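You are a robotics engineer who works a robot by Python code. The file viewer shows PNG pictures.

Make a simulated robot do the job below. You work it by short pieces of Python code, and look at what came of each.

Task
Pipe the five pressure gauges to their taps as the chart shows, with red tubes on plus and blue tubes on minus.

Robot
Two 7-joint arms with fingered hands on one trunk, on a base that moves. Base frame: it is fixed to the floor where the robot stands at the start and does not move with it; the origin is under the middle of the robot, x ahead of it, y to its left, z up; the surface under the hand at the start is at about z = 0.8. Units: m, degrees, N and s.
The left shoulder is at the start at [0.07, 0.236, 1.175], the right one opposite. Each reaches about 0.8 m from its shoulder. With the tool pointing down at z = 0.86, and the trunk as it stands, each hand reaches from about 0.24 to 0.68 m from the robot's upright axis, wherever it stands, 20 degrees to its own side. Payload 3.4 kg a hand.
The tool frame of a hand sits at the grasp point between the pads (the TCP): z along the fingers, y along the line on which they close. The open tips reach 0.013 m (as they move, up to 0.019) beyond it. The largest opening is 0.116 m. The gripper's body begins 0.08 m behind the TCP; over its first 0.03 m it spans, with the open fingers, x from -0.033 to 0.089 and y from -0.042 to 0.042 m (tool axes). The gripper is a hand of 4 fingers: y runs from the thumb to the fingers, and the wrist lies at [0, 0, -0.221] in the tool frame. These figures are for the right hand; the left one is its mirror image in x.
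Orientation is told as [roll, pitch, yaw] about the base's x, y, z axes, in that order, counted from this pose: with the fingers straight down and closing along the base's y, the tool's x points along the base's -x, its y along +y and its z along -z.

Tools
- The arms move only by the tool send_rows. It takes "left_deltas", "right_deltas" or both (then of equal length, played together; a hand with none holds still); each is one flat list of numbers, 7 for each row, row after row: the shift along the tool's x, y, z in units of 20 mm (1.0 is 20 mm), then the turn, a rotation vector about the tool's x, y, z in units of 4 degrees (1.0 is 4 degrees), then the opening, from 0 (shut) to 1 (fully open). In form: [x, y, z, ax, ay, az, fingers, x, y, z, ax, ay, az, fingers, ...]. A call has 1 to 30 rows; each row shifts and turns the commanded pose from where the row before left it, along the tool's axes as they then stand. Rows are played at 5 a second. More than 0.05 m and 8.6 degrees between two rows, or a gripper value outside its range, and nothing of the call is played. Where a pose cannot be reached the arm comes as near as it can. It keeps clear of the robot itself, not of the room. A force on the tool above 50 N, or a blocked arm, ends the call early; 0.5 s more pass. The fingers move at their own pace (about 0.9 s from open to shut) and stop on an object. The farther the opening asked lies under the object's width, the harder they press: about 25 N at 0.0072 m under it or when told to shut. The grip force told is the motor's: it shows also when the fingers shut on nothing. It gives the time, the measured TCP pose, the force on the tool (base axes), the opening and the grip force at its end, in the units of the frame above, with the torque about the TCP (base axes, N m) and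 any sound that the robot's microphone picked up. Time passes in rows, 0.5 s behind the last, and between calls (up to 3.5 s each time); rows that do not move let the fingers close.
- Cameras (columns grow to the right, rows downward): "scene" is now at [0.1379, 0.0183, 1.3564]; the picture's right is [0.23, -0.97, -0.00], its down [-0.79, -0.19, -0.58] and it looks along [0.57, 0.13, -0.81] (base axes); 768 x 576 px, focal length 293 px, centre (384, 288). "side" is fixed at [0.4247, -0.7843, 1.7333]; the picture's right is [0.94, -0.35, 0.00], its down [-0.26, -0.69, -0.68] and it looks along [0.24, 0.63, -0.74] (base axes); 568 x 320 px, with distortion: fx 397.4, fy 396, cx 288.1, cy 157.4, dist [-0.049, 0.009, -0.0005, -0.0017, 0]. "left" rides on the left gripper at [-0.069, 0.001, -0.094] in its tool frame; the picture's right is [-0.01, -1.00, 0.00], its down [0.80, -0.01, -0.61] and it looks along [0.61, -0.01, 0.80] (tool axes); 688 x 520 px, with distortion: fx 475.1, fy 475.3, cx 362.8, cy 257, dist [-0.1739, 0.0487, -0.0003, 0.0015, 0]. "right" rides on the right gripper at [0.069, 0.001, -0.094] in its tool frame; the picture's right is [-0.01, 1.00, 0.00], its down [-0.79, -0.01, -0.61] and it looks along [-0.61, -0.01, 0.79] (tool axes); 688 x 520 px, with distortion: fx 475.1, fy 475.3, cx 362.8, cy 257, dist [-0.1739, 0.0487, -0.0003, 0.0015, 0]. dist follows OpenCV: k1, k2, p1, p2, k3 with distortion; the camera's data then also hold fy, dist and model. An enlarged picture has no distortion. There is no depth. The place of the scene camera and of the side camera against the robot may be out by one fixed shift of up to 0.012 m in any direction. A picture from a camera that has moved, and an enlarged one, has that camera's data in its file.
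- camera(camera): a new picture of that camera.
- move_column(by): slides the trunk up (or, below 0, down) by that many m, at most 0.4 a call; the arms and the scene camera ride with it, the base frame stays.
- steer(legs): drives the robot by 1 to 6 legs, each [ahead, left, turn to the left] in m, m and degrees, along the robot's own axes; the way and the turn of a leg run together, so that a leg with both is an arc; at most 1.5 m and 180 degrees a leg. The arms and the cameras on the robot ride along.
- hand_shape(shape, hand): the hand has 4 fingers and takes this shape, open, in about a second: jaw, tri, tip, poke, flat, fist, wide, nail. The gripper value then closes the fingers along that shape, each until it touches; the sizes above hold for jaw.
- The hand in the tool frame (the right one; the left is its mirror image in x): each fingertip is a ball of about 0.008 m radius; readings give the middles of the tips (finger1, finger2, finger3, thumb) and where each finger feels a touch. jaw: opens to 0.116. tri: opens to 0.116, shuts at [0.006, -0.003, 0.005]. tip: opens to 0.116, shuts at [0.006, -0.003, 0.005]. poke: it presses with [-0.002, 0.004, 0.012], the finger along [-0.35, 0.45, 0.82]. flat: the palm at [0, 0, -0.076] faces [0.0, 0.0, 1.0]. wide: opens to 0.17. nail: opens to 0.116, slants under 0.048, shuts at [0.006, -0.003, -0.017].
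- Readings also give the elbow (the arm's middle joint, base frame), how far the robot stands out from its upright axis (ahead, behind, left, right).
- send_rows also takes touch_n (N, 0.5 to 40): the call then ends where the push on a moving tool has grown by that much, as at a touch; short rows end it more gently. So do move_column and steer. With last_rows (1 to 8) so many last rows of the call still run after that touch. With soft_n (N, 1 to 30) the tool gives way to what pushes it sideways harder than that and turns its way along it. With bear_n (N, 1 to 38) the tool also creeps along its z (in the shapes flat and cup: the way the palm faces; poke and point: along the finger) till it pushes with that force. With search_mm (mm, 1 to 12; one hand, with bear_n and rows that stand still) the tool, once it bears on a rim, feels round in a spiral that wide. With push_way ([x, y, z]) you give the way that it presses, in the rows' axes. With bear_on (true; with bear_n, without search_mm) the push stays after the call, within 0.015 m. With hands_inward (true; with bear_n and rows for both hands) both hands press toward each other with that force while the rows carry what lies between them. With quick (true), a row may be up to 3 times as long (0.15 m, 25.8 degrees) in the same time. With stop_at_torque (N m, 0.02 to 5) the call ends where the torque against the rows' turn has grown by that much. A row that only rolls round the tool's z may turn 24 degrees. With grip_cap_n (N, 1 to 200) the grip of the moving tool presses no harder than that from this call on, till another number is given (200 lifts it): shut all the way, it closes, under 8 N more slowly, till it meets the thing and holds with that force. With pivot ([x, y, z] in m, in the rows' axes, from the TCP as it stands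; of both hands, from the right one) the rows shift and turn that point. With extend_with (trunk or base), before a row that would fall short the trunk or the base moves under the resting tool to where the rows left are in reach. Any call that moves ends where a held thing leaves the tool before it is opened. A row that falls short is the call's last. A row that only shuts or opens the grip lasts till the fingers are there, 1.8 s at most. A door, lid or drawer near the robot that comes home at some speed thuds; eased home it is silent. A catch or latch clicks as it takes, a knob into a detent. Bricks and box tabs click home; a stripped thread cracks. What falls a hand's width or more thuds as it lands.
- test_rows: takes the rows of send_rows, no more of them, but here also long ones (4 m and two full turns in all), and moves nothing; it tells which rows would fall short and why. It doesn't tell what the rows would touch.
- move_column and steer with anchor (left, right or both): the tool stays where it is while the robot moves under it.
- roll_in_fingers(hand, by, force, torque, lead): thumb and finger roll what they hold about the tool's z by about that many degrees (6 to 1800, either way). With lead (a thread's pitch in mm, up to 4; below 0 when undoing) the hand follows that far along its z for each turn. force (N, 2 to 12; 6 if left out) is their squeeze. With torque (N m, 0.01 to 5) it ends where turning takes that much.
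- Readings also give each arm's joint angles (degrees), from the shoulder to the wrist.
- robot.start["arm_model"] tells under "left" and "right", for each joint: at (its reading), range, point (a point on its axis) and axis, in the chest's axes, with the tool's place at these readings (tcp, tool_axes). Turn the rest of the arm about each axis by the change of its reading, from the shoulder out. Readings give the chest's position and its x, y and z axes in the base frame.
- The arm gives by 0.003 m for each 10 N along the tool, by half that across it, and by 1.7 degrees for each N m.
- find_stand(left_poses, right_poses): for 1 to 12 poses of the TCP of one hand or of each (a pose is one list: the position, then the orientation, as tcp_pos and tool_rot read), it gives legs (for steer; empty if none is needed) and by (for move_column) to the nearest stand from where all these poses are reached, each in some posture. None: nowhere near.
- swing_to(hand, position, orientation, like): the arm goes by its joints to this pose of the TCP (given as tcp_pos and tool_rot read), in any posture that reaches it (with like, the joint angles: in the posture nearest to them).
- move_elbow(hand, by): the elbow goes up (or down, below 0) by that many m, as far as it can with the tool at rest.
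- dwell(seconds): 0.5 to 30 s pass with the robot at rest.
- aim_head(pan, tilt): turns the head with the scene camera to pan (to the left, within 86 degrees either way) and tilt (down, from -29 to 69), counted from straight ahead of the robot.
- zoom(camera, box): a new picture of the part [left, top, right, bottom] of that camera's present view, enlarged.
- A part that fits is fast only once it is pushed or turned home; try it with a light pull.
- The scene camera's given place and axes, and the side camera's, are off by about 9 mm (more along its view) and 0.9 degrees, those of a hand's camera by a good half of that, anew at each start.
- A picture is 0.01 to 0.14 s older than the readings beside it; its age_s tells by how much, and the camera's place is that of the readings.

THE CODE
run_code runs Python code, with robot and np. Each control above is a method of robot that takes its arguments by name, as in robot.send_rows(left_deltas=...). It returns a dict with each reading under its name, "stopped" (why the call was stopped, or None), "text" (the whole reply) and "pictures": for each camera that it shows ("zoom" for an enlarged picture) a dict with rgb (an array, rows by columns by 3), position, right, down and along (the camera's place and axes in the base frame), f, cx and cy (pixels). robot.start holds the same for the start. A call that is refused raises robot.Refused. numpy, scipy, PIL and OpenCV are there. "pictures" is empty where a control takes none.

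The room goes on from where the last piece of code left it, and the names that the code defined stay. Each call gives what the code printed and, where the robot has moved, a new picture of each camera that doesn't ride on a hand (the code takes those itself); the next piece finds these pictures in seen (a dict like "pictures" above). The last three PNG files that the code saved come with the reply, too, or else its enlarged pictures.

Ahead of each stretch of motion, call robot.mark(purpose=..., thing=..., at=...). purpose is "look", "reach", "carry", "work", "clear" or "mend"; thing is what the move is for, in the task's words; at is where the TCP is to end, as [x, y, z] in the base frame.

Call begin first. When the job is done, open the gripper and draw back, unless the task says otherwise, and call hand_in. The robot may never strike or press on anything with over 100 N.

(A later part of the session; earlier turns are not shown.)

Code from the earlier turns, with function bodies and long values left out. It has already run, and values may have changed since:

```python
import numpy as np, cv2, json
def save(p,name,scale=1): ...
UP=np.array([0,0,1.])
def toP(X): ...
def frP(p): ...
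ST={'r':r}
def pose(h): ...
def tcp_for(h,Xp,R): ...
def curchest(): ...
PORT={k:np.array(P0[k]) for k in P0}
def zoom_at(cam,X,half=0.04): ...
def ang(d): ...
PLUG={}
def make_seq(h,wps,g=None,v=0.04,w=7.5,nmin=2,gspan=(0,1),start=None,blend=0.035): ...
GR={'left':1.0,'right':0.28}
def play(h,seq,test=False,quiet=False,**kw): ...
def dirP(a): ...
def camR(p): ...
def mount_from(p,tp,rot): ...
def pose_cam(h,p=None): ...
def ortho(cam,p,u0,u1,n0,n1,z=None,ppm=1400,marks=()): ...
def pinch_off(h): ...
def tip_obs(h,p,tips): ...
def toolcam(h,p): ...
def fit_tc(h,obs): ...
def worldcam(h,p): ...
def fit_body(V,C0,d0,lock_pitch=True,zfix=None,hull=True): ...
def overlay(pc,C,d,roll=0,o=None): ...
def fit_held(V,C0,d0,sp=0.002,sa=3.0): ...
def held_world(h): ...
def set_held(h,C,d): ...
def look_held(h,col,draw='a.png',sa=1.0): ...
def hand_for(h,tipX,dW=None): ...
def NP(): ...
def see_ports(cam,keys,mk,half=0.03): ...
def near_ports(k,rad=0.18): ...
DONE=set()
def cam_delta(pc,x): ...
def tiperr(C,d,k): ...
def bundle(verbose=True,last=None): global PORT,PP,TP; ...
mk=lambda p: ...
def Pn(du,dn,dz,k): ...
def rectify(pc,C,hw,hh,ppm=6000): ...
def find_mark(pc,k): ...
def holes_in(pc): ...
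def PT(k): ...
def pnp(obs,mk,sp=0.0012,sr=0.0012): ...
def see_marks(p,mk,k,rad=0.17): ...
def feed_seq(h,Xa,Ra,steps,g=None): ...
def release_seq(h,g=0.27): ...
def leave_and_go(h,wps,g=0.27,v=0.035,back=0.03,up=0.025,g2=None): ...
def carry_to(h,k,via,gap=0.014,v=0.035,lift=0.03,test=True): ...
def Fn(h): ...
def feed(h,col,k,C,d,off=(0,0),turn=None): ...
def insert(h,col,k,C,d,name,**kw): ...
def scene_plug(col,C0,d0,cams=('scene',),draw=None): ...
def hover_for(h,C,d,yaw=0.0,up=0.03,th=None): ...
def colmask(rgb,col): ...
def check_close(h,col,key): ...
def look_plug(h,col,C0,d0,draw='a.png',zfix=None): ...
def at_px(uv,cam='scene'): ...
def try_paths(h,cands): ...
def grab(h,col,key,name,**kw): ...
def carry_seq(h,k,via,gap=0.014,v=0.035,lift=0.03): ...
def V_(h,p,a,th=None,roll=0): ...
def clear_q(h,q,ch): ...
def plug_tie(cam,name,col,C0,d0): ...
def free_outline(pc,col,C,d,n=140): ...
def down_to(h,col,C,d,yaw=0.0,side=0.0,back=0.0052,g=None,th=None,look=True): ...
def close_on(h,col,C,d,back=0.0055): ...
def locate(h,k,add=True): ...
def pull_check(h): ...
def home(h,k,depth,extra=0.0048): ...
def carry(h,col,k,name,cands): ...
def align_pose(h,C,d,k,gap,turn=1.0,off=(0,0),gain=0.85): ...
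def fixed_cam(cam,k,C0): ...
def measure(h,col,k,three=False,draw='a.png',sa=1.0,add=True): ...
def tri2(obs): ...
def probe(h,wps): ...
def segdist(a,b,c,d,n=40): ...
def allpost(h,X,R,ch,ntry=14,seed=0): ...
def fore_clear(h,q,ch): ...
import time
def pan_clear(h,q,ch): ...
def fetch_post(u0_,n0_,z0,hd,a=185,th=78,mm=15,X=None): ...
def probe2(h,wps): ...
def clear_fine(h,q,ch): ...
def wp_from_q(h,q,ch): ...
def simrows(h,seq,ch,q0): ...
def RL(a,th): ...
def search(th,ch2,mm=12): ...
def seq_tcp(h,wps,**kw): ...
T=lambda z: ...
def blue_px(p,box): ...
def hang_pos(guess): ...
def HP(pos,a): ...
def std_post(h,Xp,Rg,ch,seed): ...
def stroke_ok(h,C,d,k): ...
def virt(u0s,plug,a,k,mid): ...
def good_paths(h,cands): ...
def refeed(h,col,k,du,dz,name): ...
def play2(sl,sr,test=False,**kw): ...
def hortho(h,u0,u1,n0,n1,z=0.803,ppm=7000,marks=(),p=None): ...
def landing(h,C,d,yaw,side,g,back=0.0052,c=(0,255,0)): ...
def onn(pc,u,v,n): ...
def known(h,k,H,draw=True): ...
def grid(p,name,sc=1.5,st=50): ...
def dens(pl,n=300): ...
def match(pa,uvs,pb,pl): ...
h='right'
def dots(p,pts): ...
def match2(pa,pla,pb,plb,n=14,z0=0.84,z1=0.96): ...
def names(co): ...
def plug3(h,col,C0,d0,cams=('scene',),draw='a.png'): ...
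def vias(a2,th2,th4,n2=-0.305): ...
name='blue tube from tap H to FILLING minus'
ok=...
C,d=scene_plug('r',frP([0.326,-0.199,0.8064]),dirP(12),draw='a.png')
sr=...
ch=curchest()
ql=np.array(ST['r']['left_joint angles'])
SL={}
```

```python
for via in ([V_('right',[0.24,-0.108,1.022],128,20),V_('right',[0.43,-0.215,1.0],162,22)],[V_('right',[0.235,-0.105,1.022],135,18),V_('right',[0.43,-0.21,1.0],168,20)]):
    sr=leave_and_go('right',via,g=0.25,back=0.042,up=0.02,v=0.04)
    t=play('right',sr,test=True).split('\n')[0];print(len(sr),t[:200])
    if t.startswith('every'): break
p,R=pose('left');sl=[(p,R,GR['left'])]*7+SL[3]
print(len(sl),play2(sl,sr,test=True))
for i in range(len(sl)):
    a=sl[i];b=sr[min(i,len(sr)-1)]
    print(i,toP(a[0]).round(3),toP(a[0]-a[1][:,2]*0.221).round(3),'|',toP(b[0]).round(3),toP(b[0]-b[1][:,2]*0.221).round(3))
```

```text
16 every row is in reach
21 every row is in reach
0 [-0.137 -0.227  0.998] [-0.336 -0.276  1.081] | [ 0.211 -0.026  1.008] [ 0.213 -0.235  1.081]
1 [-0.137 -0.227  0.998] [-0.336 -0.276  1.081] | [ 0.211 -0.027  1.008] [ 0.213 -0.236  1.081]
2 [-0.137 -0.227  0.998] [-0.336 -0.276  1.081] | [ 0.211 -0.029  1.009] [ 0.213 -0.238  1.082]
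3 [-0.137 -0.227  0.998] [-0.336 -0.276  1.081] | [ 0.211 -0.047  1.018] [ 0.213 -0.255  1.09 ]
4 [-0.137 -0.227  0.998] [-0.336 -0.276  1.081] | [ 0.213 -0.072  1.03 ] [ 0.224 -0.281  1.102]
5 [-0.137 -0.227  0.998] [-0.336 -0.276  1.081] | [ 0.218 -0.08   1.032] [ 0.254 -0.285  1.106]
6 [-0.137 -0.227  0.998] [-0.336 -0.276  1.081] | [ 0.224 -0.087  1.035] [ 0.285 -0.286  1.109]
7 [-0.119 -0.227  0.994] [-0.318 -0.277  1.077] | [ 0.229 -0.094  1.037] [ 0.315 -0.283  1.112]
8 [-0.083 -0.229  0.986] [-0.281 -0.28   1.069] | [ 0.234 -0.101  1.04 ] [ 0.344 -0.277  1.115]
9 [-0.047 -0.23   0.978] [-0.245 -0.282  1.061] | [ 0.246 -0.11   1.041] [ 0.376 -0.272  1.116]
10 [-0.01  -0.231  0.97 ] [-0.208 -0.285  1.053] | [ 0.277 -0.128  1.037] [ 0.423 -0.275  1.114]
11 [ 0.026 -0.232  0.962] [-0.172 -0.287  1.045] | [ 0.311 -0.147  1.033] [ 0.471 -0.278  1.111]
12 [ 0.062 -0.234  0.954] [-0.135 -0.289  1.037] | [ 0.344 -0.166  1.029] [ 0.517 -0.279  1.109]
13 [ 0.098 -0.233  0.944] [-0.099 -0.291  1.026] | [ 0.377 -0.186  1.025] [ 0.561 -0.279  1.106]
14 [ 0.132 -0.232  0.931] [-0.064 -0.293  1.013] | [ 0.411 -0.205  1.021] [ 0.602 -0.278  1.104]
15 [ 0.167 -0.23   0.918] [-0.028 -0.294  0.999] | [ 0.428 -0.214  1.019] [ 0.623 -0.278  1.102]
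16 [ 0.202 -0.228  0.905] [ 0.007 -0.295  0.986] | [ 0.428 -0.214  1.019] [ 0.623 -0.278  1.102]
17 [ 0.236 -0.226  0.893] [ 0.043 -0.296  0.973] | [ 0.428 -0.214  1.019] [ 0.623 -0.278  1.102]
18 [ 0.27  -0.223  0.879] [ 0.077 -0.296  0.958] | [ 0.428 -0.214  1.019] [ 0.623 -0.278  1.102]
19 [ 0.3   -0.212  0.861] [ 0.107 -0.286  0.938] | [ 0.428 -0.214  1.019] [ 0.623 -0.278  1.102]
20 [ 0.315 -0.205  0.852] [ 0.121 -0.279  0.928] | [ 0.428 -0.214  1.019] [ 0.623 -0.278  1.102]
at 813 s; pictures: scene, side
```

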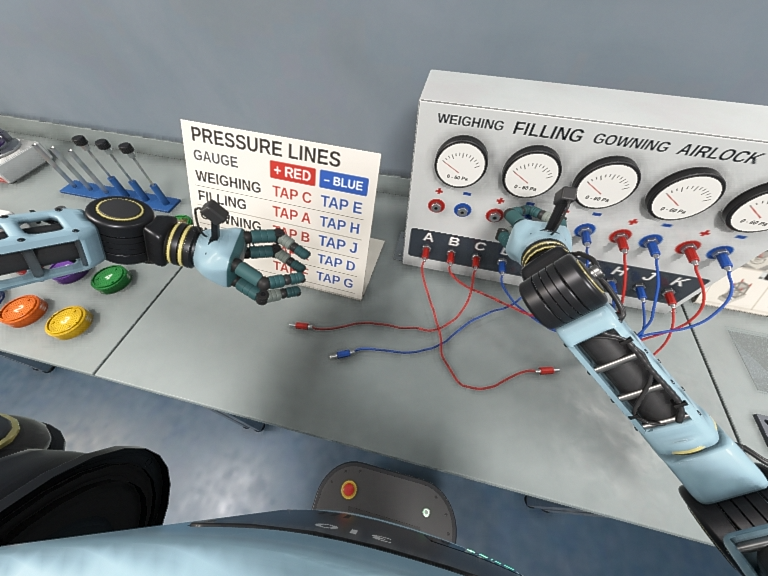

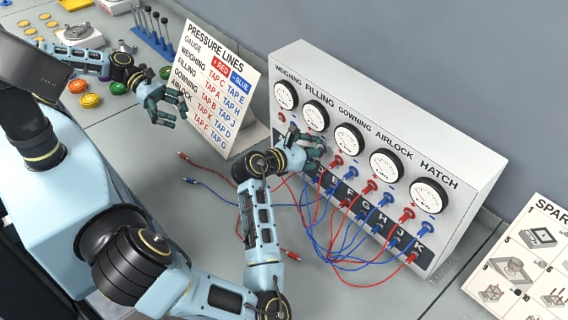

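```python
robot.mark(purpose='reach',thing='free plug of the red tube from tap A',at=sl[-1][0].tolist())
play2(sl,sr);time.sleep(1.0);h='left'
C,d=look_plug(h,'r',C,d,draw='a.png');PLUG['r4R']=(C,d);save(robot.camera(camera=h)['pictures'][h],'b.png',1.2)
```

```text
t 820.1 stopped: None
left P [ 0.3159 -0.2071  0.8491] rot [0.1, -69.8, -48.1] F [0.4 0.7 0.1] w 0.0286 gf 0.0 q [31.4, 8.3, -73.5, 89.2, 28.5, -21.1, 94.0] elb [-0.16 -0.4   0.94]
right P [ 0.4275 -0.2186  1.018 ] rot [-0.1, 68.0, -86.4] F [-0.8 -0.6  0.3] w 0.029 gf 0.2 q [68.2, 103.4, -85.2, 103.7, 163.9, -66.9, -10.0] elb [ 0.59 -0.57  1.19]
  > left joints allow a turn about the tool's z of: [360.0, -90.0]
  > right joints allow a turn about the tool's z of: [180.0, -170.0]
left err [ 0.9 -1.7 -2.9] pinch [ 0.3141 -0.2077  0.8295]
right err [-0.1 -4.3 -1.5] pinch [ 0.4299 -0.2193  0.9985]
plug [ 0.3228 -0.2018  0.8055] ang 17.6 roll 0.9 res [0.01]
at 820 s; pictures: scene, side, a.png, b.png
```

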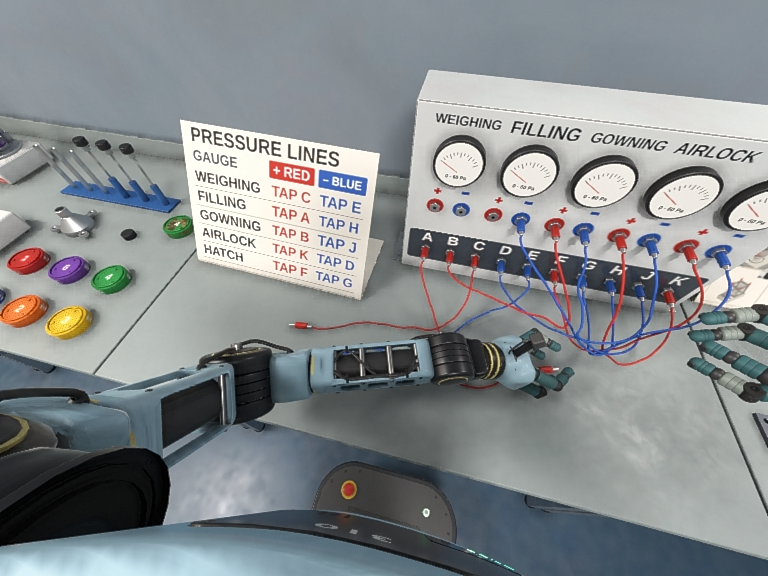

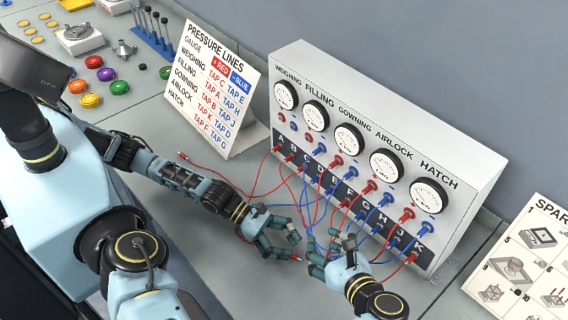

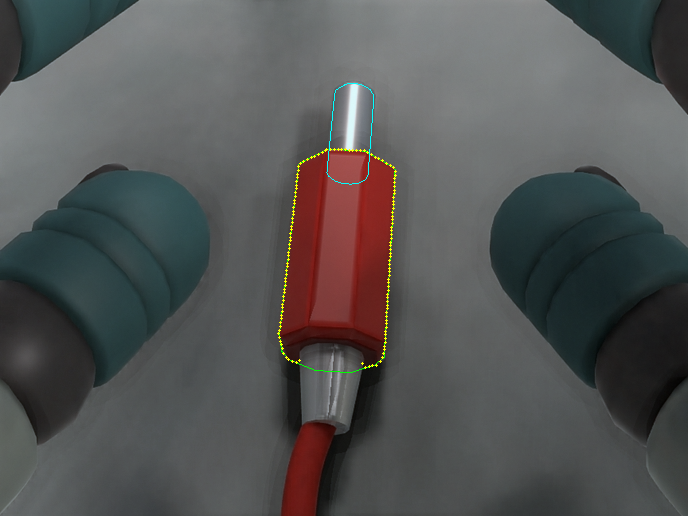

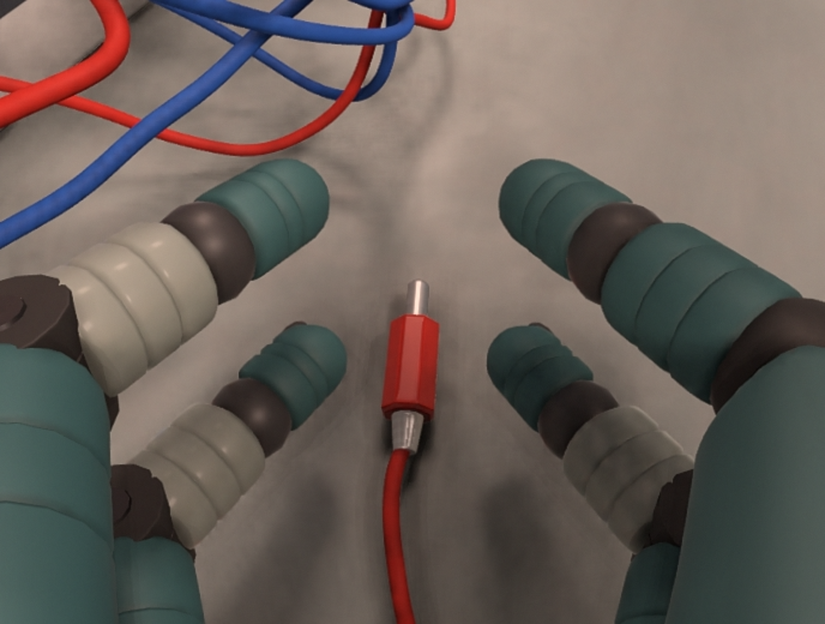

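```python
ok=grab(h,'r','r4R','free plug of the red tube from tap A',yaw=2);print(ok)
name='red tube from tap A to FILLING plus'
if ok:
    cands=[carry_seq(h,'F+',[V_(h,[0.275,-0.21,0.90],28,th),V_(h,[0.185,-0.135,0.98],66,th2)],lift=0.03,v=0.035) for th,th2 in ((20,22),(24,28),(26,34))]
    good=good_paths(h,cands)
```

```text
plug [ 0.3228 -0.2018  0.8055] ang 17.5 roll 1.0 res [0.01]
t 822.8 stopped: stopped in row 10 (left hand): the force on the tool changed by as much as was asked; the commanded pose now lies on the row's line, as far along as the tool got
left P [ 0.3183 -0.2023  0.8261] rot [-0.1, -70.3, -48.5] F [1.3 0.3 0.9] w 0.0289 gf 0.2 q [33.0, 7.3, -76.5, 83.2, 31.9, -15.3, 92.0] elb [-0.16 -0.39  0.95]
  > left joints allow a turn about the tool's z of: [360.0, -100.0]
  > stopped in row 10 (left hand): the force on the tool changed by as much as was asked; the commanded pose now lies on the row's line, as far along as the tool got
   err mm [-1.2  0.5  4.6] deg [ 0.07 -0.29  0.44] pinch [ 0.3167 -0.2028  0.8065] rows 10
plug [ 0.3223 -0.2016  0.8052] ang 17.6 roll 0.3 res [0.02]
 plug centre from pinch: along 5.7 side -0.5 up -1.3
t 828.4 stopped: None
left P [ 0.3184 -0.2024  0.8261] rot [-0.3, -70.1, -48.4] F [-0.6 -0.1 -0.4] w 0.0146 gf 24.4 q [33.0, 7.3, -76.5, 83.2, 31.9, -15.3, 92.0] elb [-0.16 -0.39  0.95]
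  > left_touch: [-, [0.0189, 0.007, 0.002], [0.0196, -0.0061, 0.0019], -]
  > left joints allow a turn about the tool's z of: [360.0, -100.0]
   err mm [ 0.1 -0.1  0. ] deg [-0.13  0.16 -0.09] pinch [ 0.3167 -0.203   0.8065] rows 2
[[-0.0185, 0.003, -0.0009], [0.0195, 0.0113, 0.002], [0.0184, -0.0109, 0.0025], [-0.0185, -0.0055, -0.0001]]
held tool [0.0181 0.0002 0.0092] [-0.335 -0.012  0.942] world [ 0.3207 -0.2014  0.806 ] ang 19.2 pitch -0.3 roll -1.1 [0.02]
True
13 every row is in reach [ 26. -19. -43.  88. -45. -68. 135.]
14 every row is in reach [ 32. -14. -49.  88. -38. -73. 141.]
14 every row is in reach [ 36. -10. -53.  88. -34. -76. 145.]
at 829 s; pictures: scene, side, a.png, b.png, c.png
```

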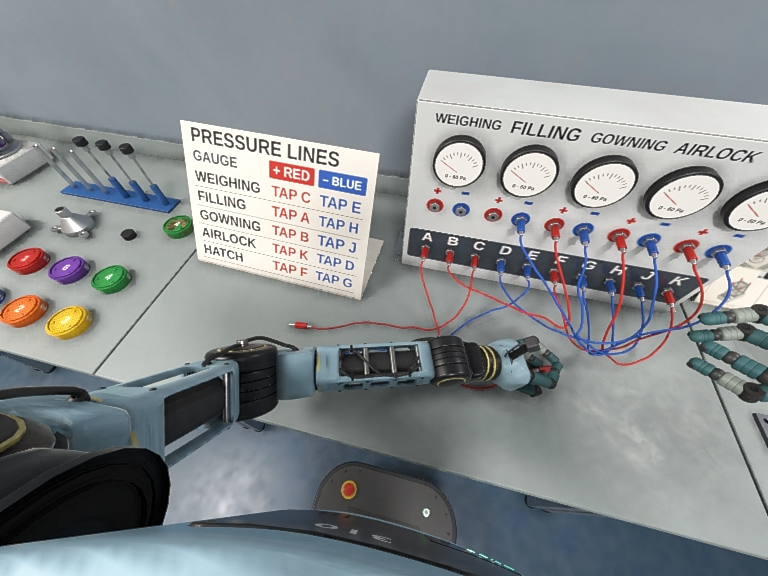

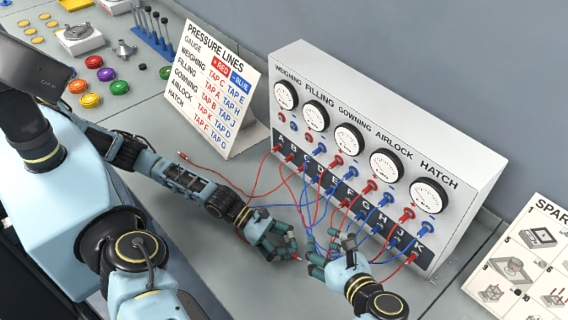

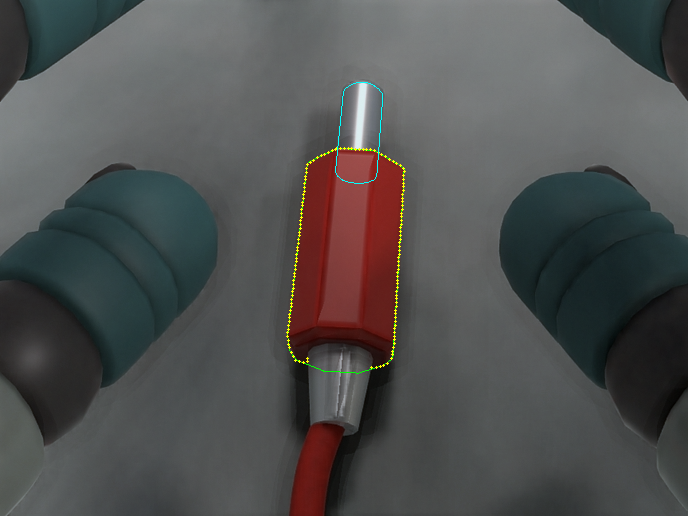

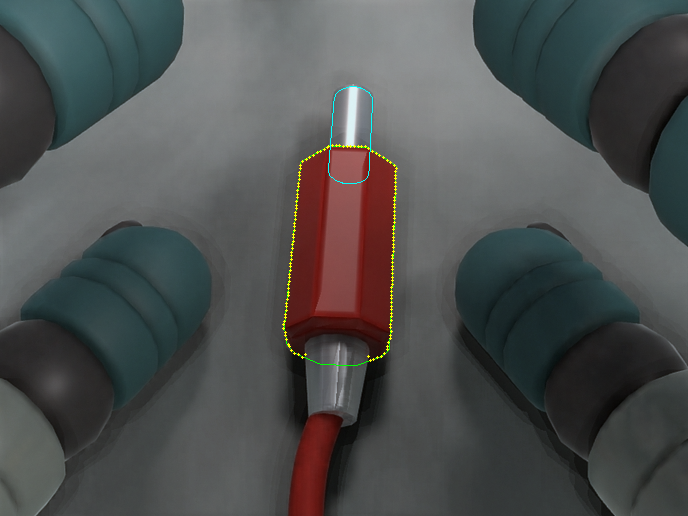

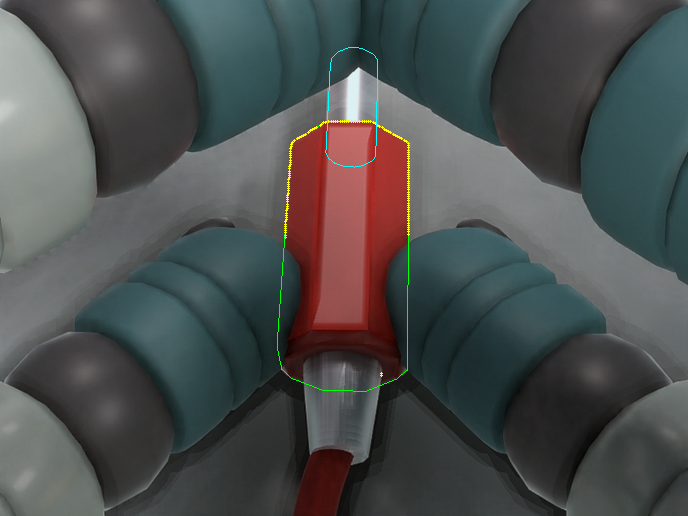

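```python
C,d=carry(h,'r','F+',name,[cands[1]]+good)
```

```text
path 0 14 rows
t 834.6 stopped: None
left P [ 0.1611 -0.0537  1.0116] rot [0.3, -70.5, 21.6] F [-0.8 -0.1 -0.7] w 0.0146 gf 24.8 q [31.1, -9.4, -54.7, 95.9, -37.1, -79.4, 142.9] elb [-0.08 -0.4   0.96]
  > left_touch: [-, [0.0191, 0.006, 0.0014], [0.0191, -0.0062, 0.002], -]
  > left joints allow a turn about the tool's z of: [360.0, 0.0]
   err mm [-0.9 -0.6  2.3] deg [ 0.09  0.1  -0.16] pinch [ 0.1611 -0.0553  0.992 ] rows 14
[[-0.0185, 0.003, -0.0009], [0.0195, 0.0113, 0.002], [0.0184, -0.0109, 0.0025], [-0.0185, -0.0055, -0.0001]]
 hand pnp [0.02 0.03 0.11] [ 1.61 -0.6   2.2 ] {'W+': 0.04, 'W-': 0.09, 'mW-': 0.06, 'mF+': 0.16, 'mF-': 0.03}
 hand view: tip [  0.7  -12.62   1.19] [0.09 0.14] roll -0.4 [0.01]
 held [0.0177 0.0003 0.0092] [-0.336 -0.     0.942]
at 838 s; pictures: scene, side, a.png, b.png
```

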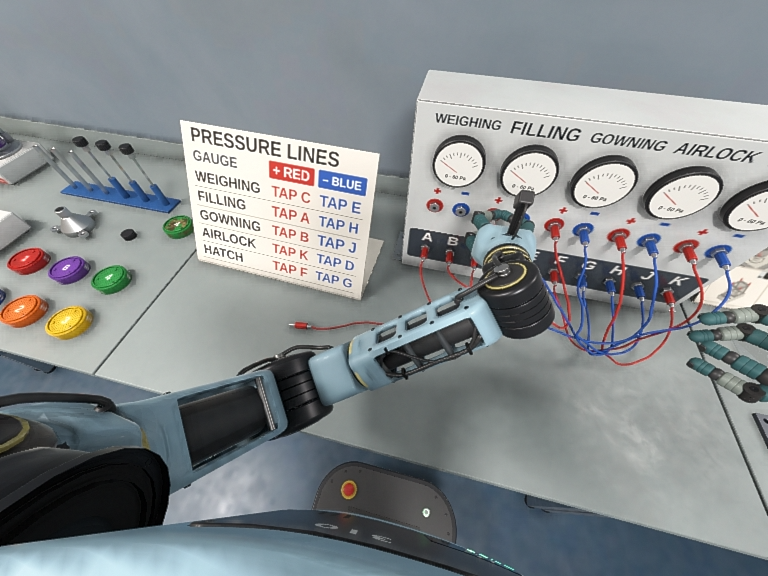

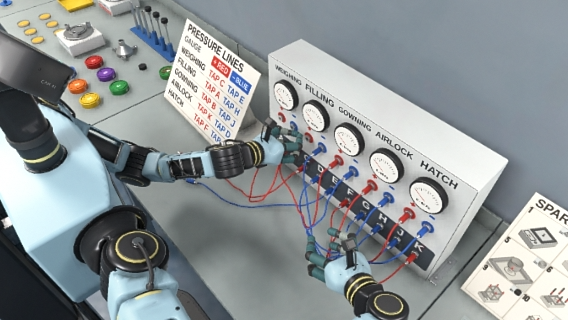

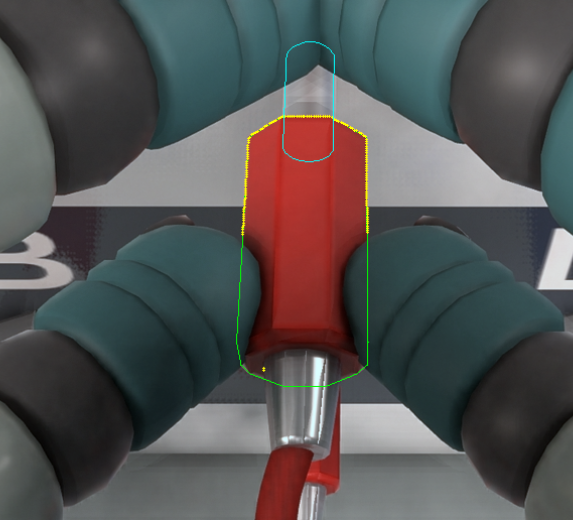

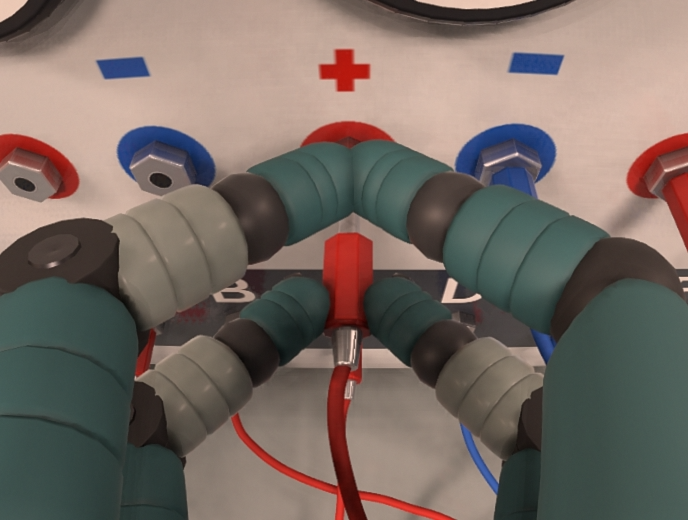

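```python
if stroke_ok(h,C,d,'F+'): ok,C,d=insert(h,'r','F+',C,d,name);print(ok)
```

```text
every row is in reach
t 841.9 stopped: None
left P [ 0.1618 -0.038   1.0108] rot [0.4, -70.5, 21.3] F [-0.6 -3.2  0. ] w 0.0146 gf 24.9 q [32.6, -10.1, -53.1, 92.7, -36.1, -77.1, 142.9] elb [-0.08 -0.39  0.96]
  > left_touch: [-, [0.0196, 0.0075, 0.0018], [0.019, -0.0061, 0.0023], -]
  > left joints allow a turn about the tool's z of: [360.0, 0.0]
   err mm [ 1.4 -1.2  0.2] deg [-0.    0.03 -0.21] pinch [ 0.1618 -0.0397  0.9912] rows 7
 hand pnp [ 0.01  0.   -0.03] [ 0.7  -0.84  2.02] {'mW-': 0.05, 'mF+': 0.13, 'mF-': 0.1}
 hand view: tip [ 0.15  3.08 -0.03] [-0.41  0.05] roll -0.5 [0.01]
 held [0.0183 0.0004 0.0094] [-0.334  0.009  0.942]
t 844.9 stopped: None
left P [ 0.1622 -0.025   1.0103] rot [0.3, -70.2, 21.5] F [-0.3 -8.8  0.4] w 0.0148 gf 24.8 q [33.8, -10.7, -51.7, 90.1, -35.1, -75.5, 142.6] elb [-0.07 -0.38  0.96]
  > left_touch: [-, [0.0186, 0.0067, 0.0024], [0.0188, -0.0056, 0.0021], -]
  > left joints allow a turn about the tool's z of: [360.0, 0.0]
  > heard: snap
   err mm [ 0.5 -2.2 -0.5] deg [-0.3  -0.03  0.11] pinch [ 0.1622 -0.0267  0.9907] rows 7
t 845.7 stopped: None
left P [ 0.1613 -0.0271  1.0094] rot [0.3, -70.7, 21.7] F [ 0.9  4.4 -1. ] w 0.0146 gf 25.6 q [33.2, -10.5, -52.1, 91.1, -36.0, -75.7, 142.9] elb [-0.08 -0.39  0.96]
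  > left_touch: [-, [0.0196, 0.0074, 0.0018], [0.0197, -0.0055, 0.0022], -]
  > left joints allow a turn about the tool's z of: [360.0, 0.0]
   err mm [-0.9  6.1 -0.9] deg [0.5 0.  0.2] pinch [ 0.1613 -0.0287  0.9898] rows 4
 pull 4.4 N, moved -2.0 mm
True
at 846 s; pictures: scene, side, a.png, c.png
```

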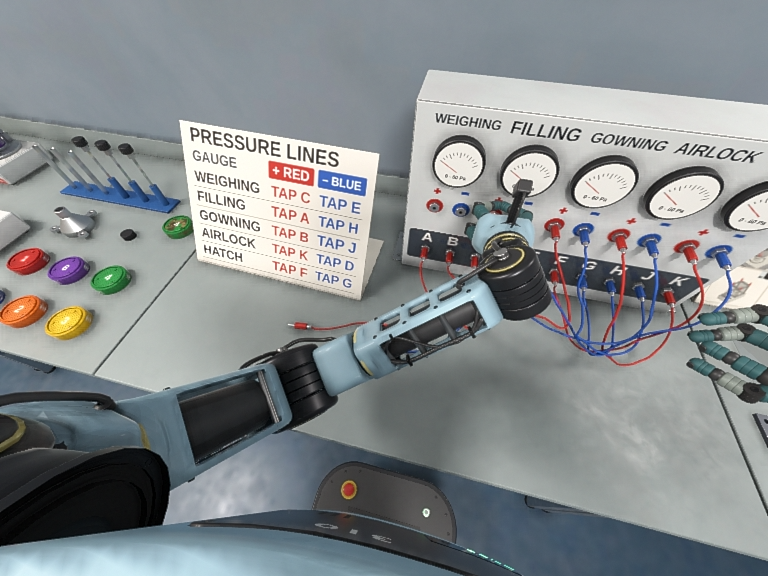

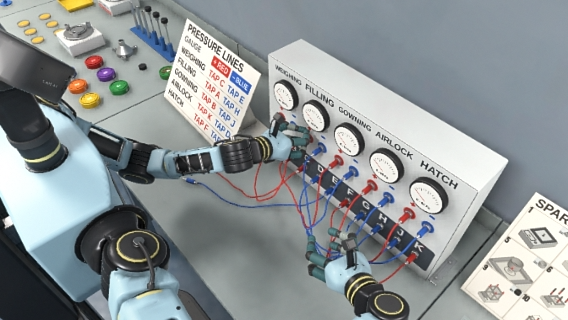

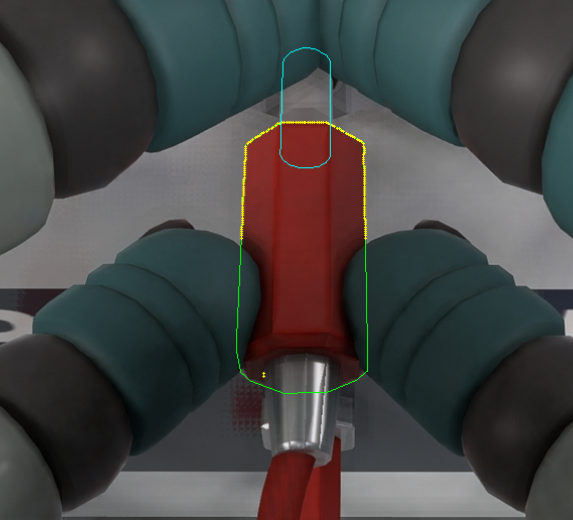

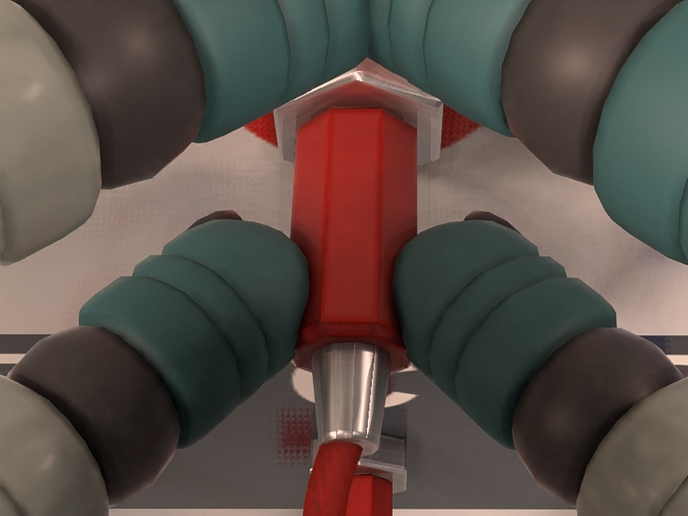

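```python
DONE.add('F+')
save(zoom_at('side',frP([0.08,-0.17,0.83]),0.13),'b.png',1.9)
C,d=scene_plug('b',frP([-0.068,-0.264,0.8064]),dirP(205),cams=('side',),draw='a.png');PLUG['b5L']=(C,d)
sl=leave_and_go('left',[V_('left',[0.10,-0.11,1.02],58,22),V_('left',[-0.07,-0.175,1.005],22,20),V_('left',[-0.28,-0.245,1.02],20,20)],g=0.25,back=0.042,up=0.02,v=0.042)
print(len(sl),play('left',sl,test=True).split('\n')[0][:220])
ch=curchest();qr_=np.array(ST['r']['right_joint angles']);SR={}
for yaw in (-8,-16):
    Xh,Rh=hover_for('right',C,d,yaw,up=.025)
    s=make_seq('right',[V_('right',[0.2,-0.28,0.95],178,22),V_('right',[0.0,-0.275,0.875],186,21),(Xh,Rh)],g=0.27,v=0.042)
    full=s+[(tcp_for('right',C-d*0.006-UP*0.004,Rh),Rh,0.27)]
    print(yaw,len(s),play('right',full,test=True).split('\n')[0][:200],simrows('right',full,ch,qr_)[-1].round(0));SR[yaw]=s
```

```text
seen [-0.0667 -0.2648  0.8064] -152.6 rms 0.32
20 every row is in reach
-8 14 right hand would fall short: row 9, 10, 11, 12, 13, 14 (row 9: the arm would meet the other arm; short by 0.009 m and 0.0 degrees; another posture of the arm reaches the last pose; with extend_with th [ 52.  18. -90.  78. 136. -41.  -5.]
-16 14 right hand would fall short: row 9, 10, 11, 12, 13, 14 (row 9: the arm would meet the other arm; short by 0.009 m and 0.0 degrees; another posture of the arm reaches the last pose; with extend_with th [ 50.  22. -92.  86. 134. -29.  -1.]
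at 849 s; pictures: scene, side, b.png, a.png
```

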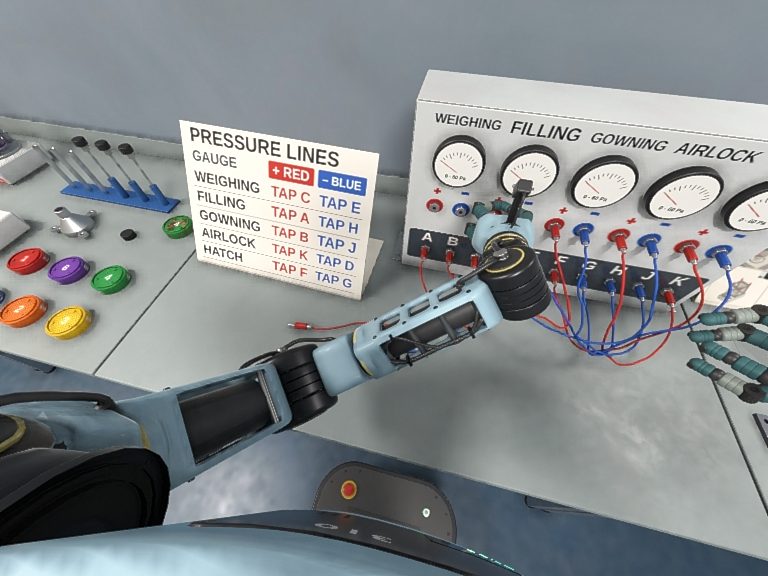

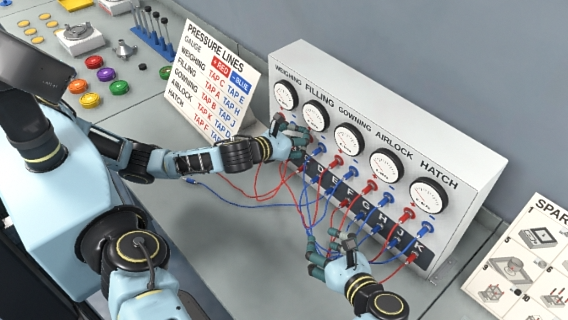

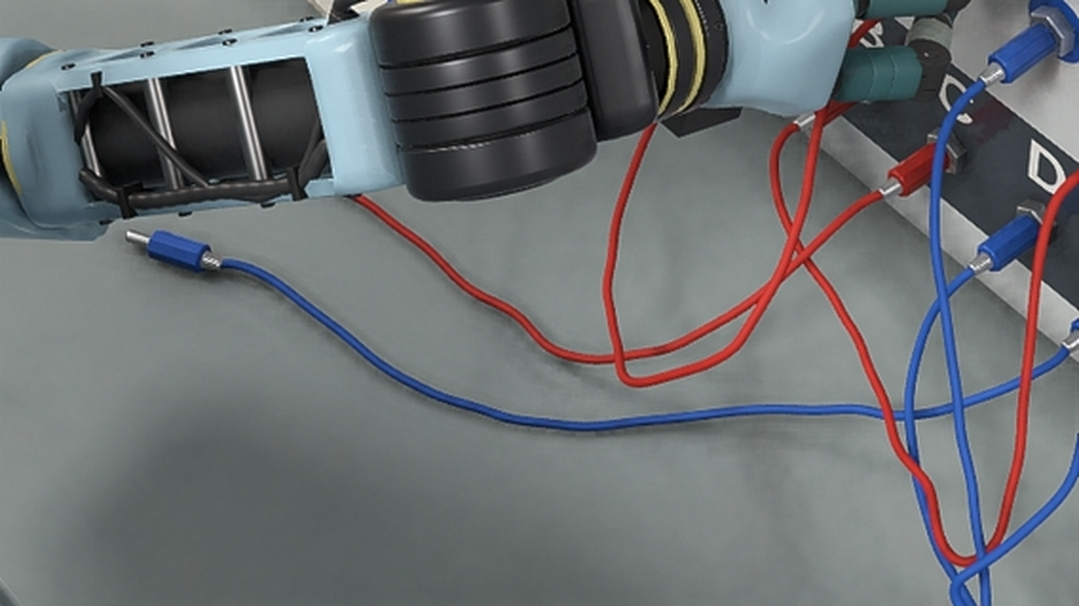

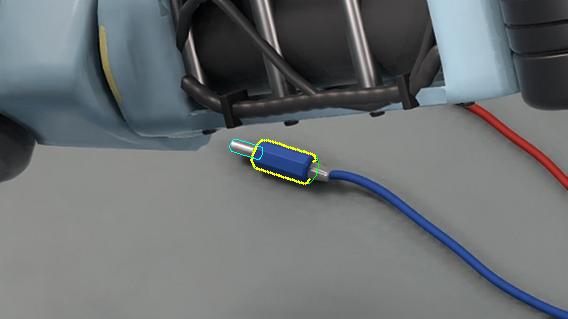

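```python
p,R=pose('right')
Xh,Rh=hover_for('right',C,d,-10,up=.025)
s=make_seq('right',[V_('right',[0.2,-0.28,0.95],178,22),V_('right',[0.0,-0.275,0.875],188,21),(Xh,Rh)],g=0.27,v=0.042)
sr=[(p,R,GR['right'])]*9+s
t=play2(sl,sr,test=True);print(len(sr),t)
for i in range(len(sr)):
    a=sl[min(i,len(sl)-1)];b=sr[i]
    print(i,toP(a[0]).round(3),toP(a[0]-a[1][:,2]*0.221).round(3),'|',toP(b[0]).round(3),toP(b[0]-b[1][:,2]*0.221).round(3))
```

```text
23 every row is in reach
0 [ 0.161 -0.027  1.009] [ 0.164 -0.236  1.082] | [ 0.428 -0.218  1.018] [ 0.623 -0.28   1.101]
1 [ 0.161 -0.028  1.009] [ 0.164 -0.237  1.082] | [ 0.428 -0.218  1.018] [ 0.623 -0.28   1.101]
2 [ 0.161 -0.03   1.01 ] [ 0.164 -0.239  1.083] | [ 0.428 -0.218  1.018] [ 0.623 -0.28   1.101]
3 [ 0.161 -0.048  1.019] [ 0.164 -0.257  1.092] | [ 0.428 -0.218  1.018] [ 0.623 -0.28   1.101]
4 [ 0.156 -0.074  1.031] [ 0.149 -0.282  1.105] | [ 0.428 -0.218  1.018] [ 0.623 -0.28   1.101]
5 [ 0.143 -0.083  1.033] [ 0.11  -0.288  1.109] | [ 0.428 -0.218  1.018] [ 0.623 -0.28   1.101]
6 [ 0.13  -0.091  1.035] [ 0.071 -0.289  1.113] | [ 0.428 -0.218  1.018] [ 0.623 -0.28   1.101]
7 [ 0.116 -0.099  1.037] [ 0.033 -0.287  1.118] | [ 0.428 -0.218  1.018] [ 0.623 -0.28   1.101]
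8 [ 0.101 -0.107  1.039] [-0.005 -0.283  1.121] | [ 0.428 -0.218  1.018] [ 0.623 -0.28   1.101]
9 [ 0.071 -0.12   1.037] [-0.057 -0.281  1.118] | [ 0.409 -0.223  1.014] [ 0.605 -0.28   1.097]
10 [ 0.037 -0.133  1.034] [-0.111 -0.277  1.114] | [ 0.37  -0.233  1.006] [ 0.569 -0.282  1.088]
11 [ 0.003 -0.147  1.031] [-0.162 -0.271  1.109] | [ 0.331 -0.244  0.998] [ 0.533 -0.283  1.08 ]
12 [-0.032 -0.16   1.028] [-0.212 -0.263  1.105] | [ 0.293 -0.254  0.99 ] [ 0.495 -0.284  1.072]
13 [-0.067 -0.173  1.025] [-0.257 -0.255  1.101] | [ 0.254 -0.265  0.981] [ 0.458 -0.285  1.064]
14 [-0.104 -0.186  1.027] [-0.297 -0.263  1.103] | [ 0.215 -0.275  0.973] [ 0.42  -0.286  1.056]
15 [-0.143 -0.199  1.03 ] [-0.337 -0.275  1.105] | [ 0.177 -0.279  0.962] [ 0.382 -0.283  1.044]
16 [-0.182 -0.212  1.033] [-0.376 -0.286  1.108] | [ 0.139 -0.279  0.947] [ 0.344 -0.275  1.029]
17 [-0.22  -0.225  1.035] [-0.415 -0.298  1.111] | [ 0.101 -0.278  0.933] [ 0.306 -0.267  1.014]
18 [-0.259 -0.238  1.038] [-0.454 -0.31   1.114] | [ 0.063 -0.277  0.919] [ 0.268 -0.26   0.999]
19 [-0.278 -0.244  1.04 ] [-0.473 -0.315  1.115] | [ 0.025 -0.276  0.904] [ 0.229 -0.252  0.984]
20 [-0.278 -0.244  1.04 ] [-0.473 -0.315  1.115] | [-0.011 -0.272  0.887] [ 0.192 -0.237  0.965]
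21 [-0.278 -0.244  1.04 ] [-0.473 -0.315  1.115] | [-0.044 -0.265  0.864] [ 0.157 -0.212  0.94 ]
22 [-0.278 -0.244  1.04 ] [-0.473 -0.315  1.115] | [-0.06  -0.261  0.852] [ 0.139 -0.199  0.928]
at 851 s; pictures: scene, side
```

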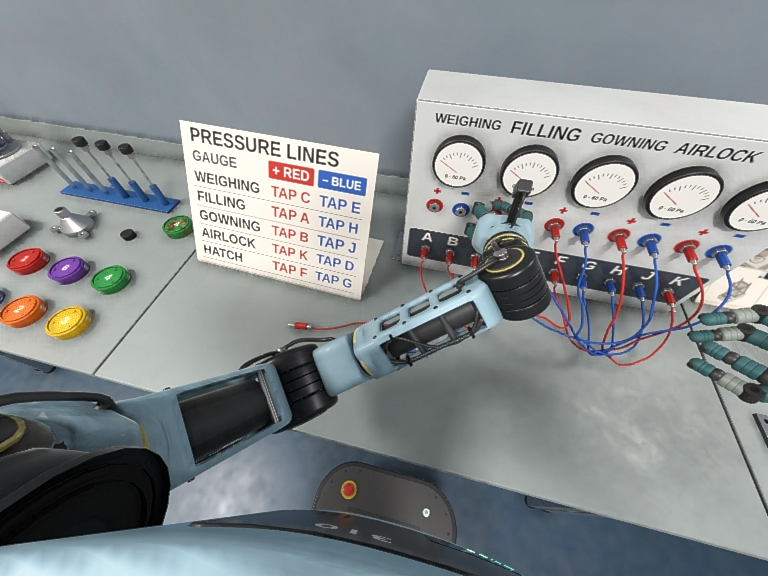

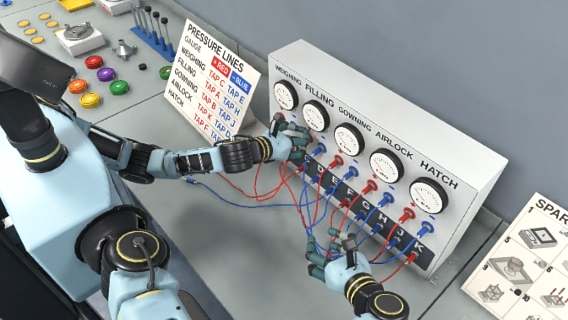

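```python
robot.mark(purpose='reach',thing='free plug of the blue tube from tap E',at=sr[-1][0].tolist())
play2(sl,sr);time.sleep(1.0);h='right'
ok=grab(h,'b','b5L','free plug of the blue tube from tap E',yaw=-7);print(ok)
```

```text
t 858.1 stopped: None
left P [-0.2802 -0.2473  1.0384] rot [-0.1, -70.1, -48.6] F [-0.1  0.7  0.6] w 0.029 gf 0.1 q [-27.0, 52.8, 45.5, 104.2, 129.3, -90.9, 19.1] elb [-0.38 -0.6   1.03]
right P [-0.061  -0.2621  0.8486] rot [-0.2, 70.0, -51.3] F [0.1 0.4 0.6] w 0.0307 gf 0.1 q [55.8, 22.4, -92.3, 85.9, 137.0, -36.4, -0.9] elb [ 0.4  -0.33  1.03]
  > left joints allow a turn about the tool's z of: [200.0, -170.0]
  > right joints allow a turn about the tool's z of: [190.0, -180.0]
left err [-1.9 -2.9 -1.2] pinch [-0.2819 -0.2479  1.0188]
right err [-1.4 -1.4 -3.4] pinch [-0.0592 -0.2616  0.829 ]
plug [-0.0677 -0.266   0.8049] ang -152.4 roll -0.9 res [0.02]
t 860.8 stopped: stopped in row 10 (right hand): the force on the tool changed by as much as was asked; the commanded pose now lies on the row's line, as far along as the tool got
right P [-0.0641 -0.2618  0.8258] rot [0.1, 69.9, -48.0] F [-0.   0.4  0.6] w 0.0312 gf 0.1 q [53.0, 18.3, -90.8, 77.9, 137.2, -42.2, -5.7] elb [ 0.38 -0.33  1.01]
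  > right joints allow a turn about the tool's z of: [190.0, -180.0]
  > stopped in row 10 (right hand): the force on the tool changed by as much as was asked; the commanded pose now lies on the row's line, as far along as the tool got
   err mm [0.7 2.4 4.6] deg [ 0.07 -0.08 -0.09] pinch [-0.0623 -0.2611  0.8062] rows 10
plug [-0.0671 -0.2663  0.8049] ang -152.5 roll -0.2 res [0.02]
 plug centre from pinch: along 6.5 side 2.4 up -1.3
t 863.1 stopped: None
right P [-0.0642 -0.2627  0.8262] rot [0.2, 70.0, -48.0] F [-0.3 -0.3 -0.4] w 0.0049 gf 25.0 q [52.9, 18.3, -90.8, 78.0, 137.1, -42.1, -5.7] elb [ 0.38 -0.33  1.01]
  > right_touch: [-, [-0.0195, 0.0054, 0.0037], [-0.0192, -0.0073, 0.0033], -]
  > right joints allow a turn about the tool's z of: [190.0, -180.0]
   err mm [-0.1 -0.9  0.4] deg [-0.    0.11 -0.09] pinch [-0.0625 -0.2621  0.8066] rows 2
[[0.0194, 0.0043, 0.0035], [-0.0195, 0.011, 0.0033], [-0.019, -0.0121, 0.0025], [0.0189, -0.0051, 0.0032]]
held tool [-0.0173 -0.0002  0.0097] [ 0.342 -0.025  0.939] world [-0.0671 -0.264   0.8067] ang -158.2 pitch 0.0 roll -0.9 [0.03]
True
at 863 s; pictures: scene, side, a.png, b.png, c.png
```

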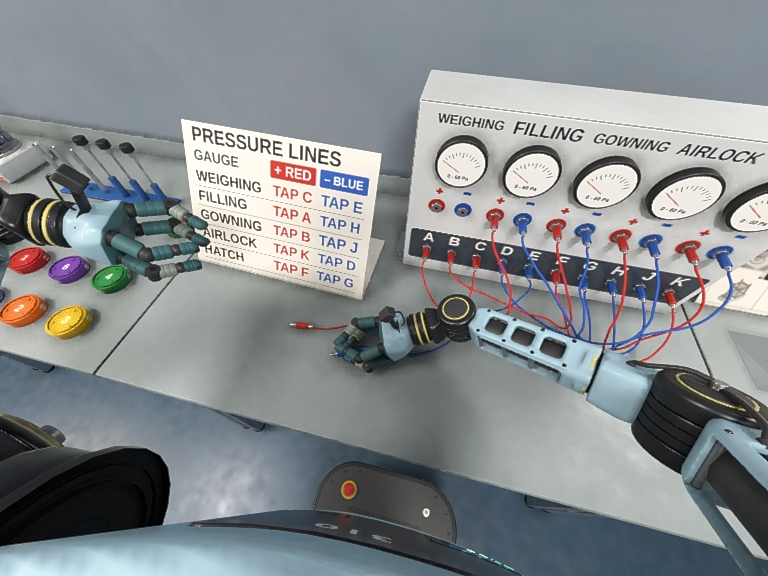

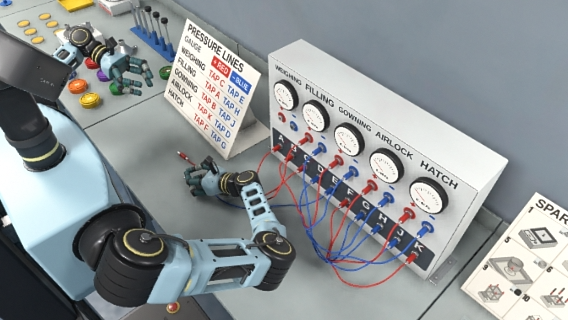

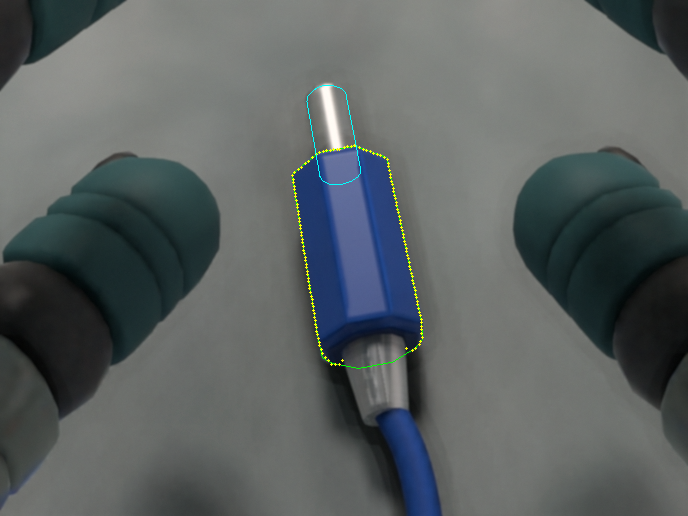

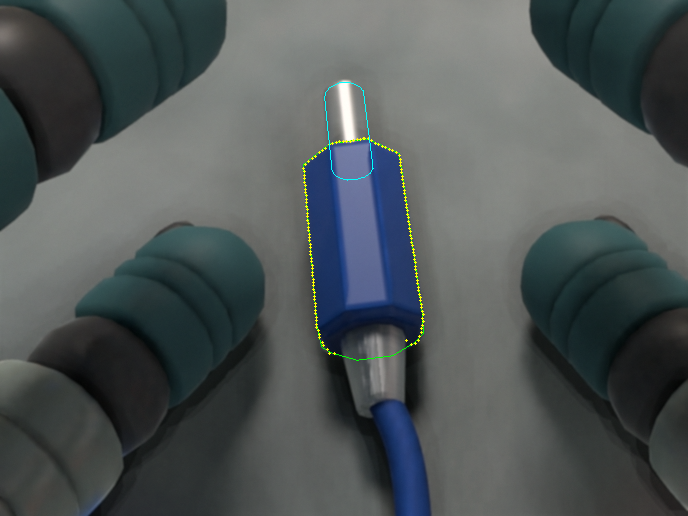

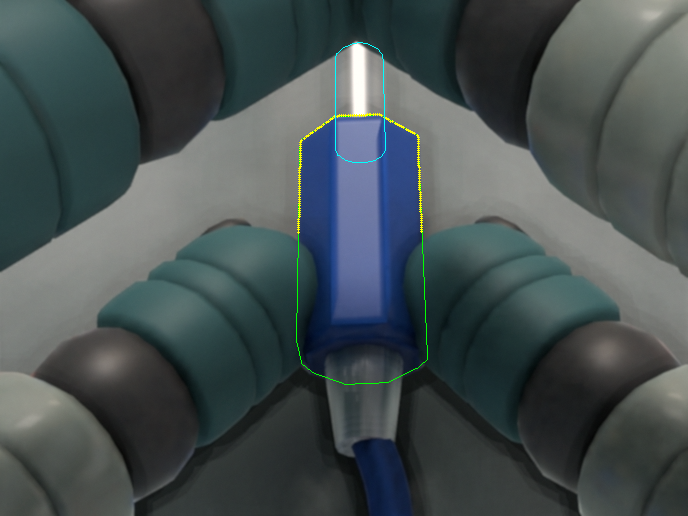

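```python
name='blue tube from tap E to WEIGHING minus'
cands=[carry_seq(h,'W-',[V_(h,[0.0,-0.25,0.915],178,th),V_(h,[0.082,-0.145,0.985],120,th2)],lift=0.025,v=0.035) for th,th2 in ((20,22),(22,28),(24,34))]
good=good_paths(h,cands)
C,d=carry(h,'b','W-',name,good)
```

```text
18 every row is in reach [ 106.   14. -122.  106.  204.   76.   28.]
18 every row is in reach [ 116.    6. -133.  106.  211.   71.   39.]
18 every row is in reach [ 126.   -5. -143.  106.  218.   63.   51.]
path 0 18 rows
t 868.0 stopped: None
right P [ 0.1029 -0.0533  1.0103] rot [0.0, 70.1, -158.5] F [-0.2  0.3  0.2] w 0.0048 gf 25.2 q [15.3, -5.2, -39.0, 113.3, -36.3, -71.0, 125.1] elb [ 0.28 -0.45  0.92]
  > right_touch: [-, [-0.0193, 0.0061, 0.0026], [-0.0189, -0.0068, 0.0032], -]
  > right joints allow a turn about the tool's z of: [10.0, -360.0]
   err mm [0.9 0.8 1.6] deg [0.12 0.   0.1 ] pinch [ 0.103  -0.0551  0.9907] rows 18
[[0.0194, 0.0043, 0.0035], [-0.0195, 0.011, 0.0033], [-0.019, -0.0121, 0.0025], [0.0189, -0.0051, 0.0032]]
 hand pnp [ 0. -0. -0.] [-0.87 -0.62  1.36] {'mW+': 0.07, 'mW-': 0.08, 'mF+': 0.01}
 hand view: tip [  0.21 -11.31   0.92] [-0.21  0.2 ] roll -0.2 [0.03]
 held [-0.017   0.      0.0102] [ 0.344 -0.009  0.939]
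at 868 s; pictures: scene, side, a.png, b.png
```

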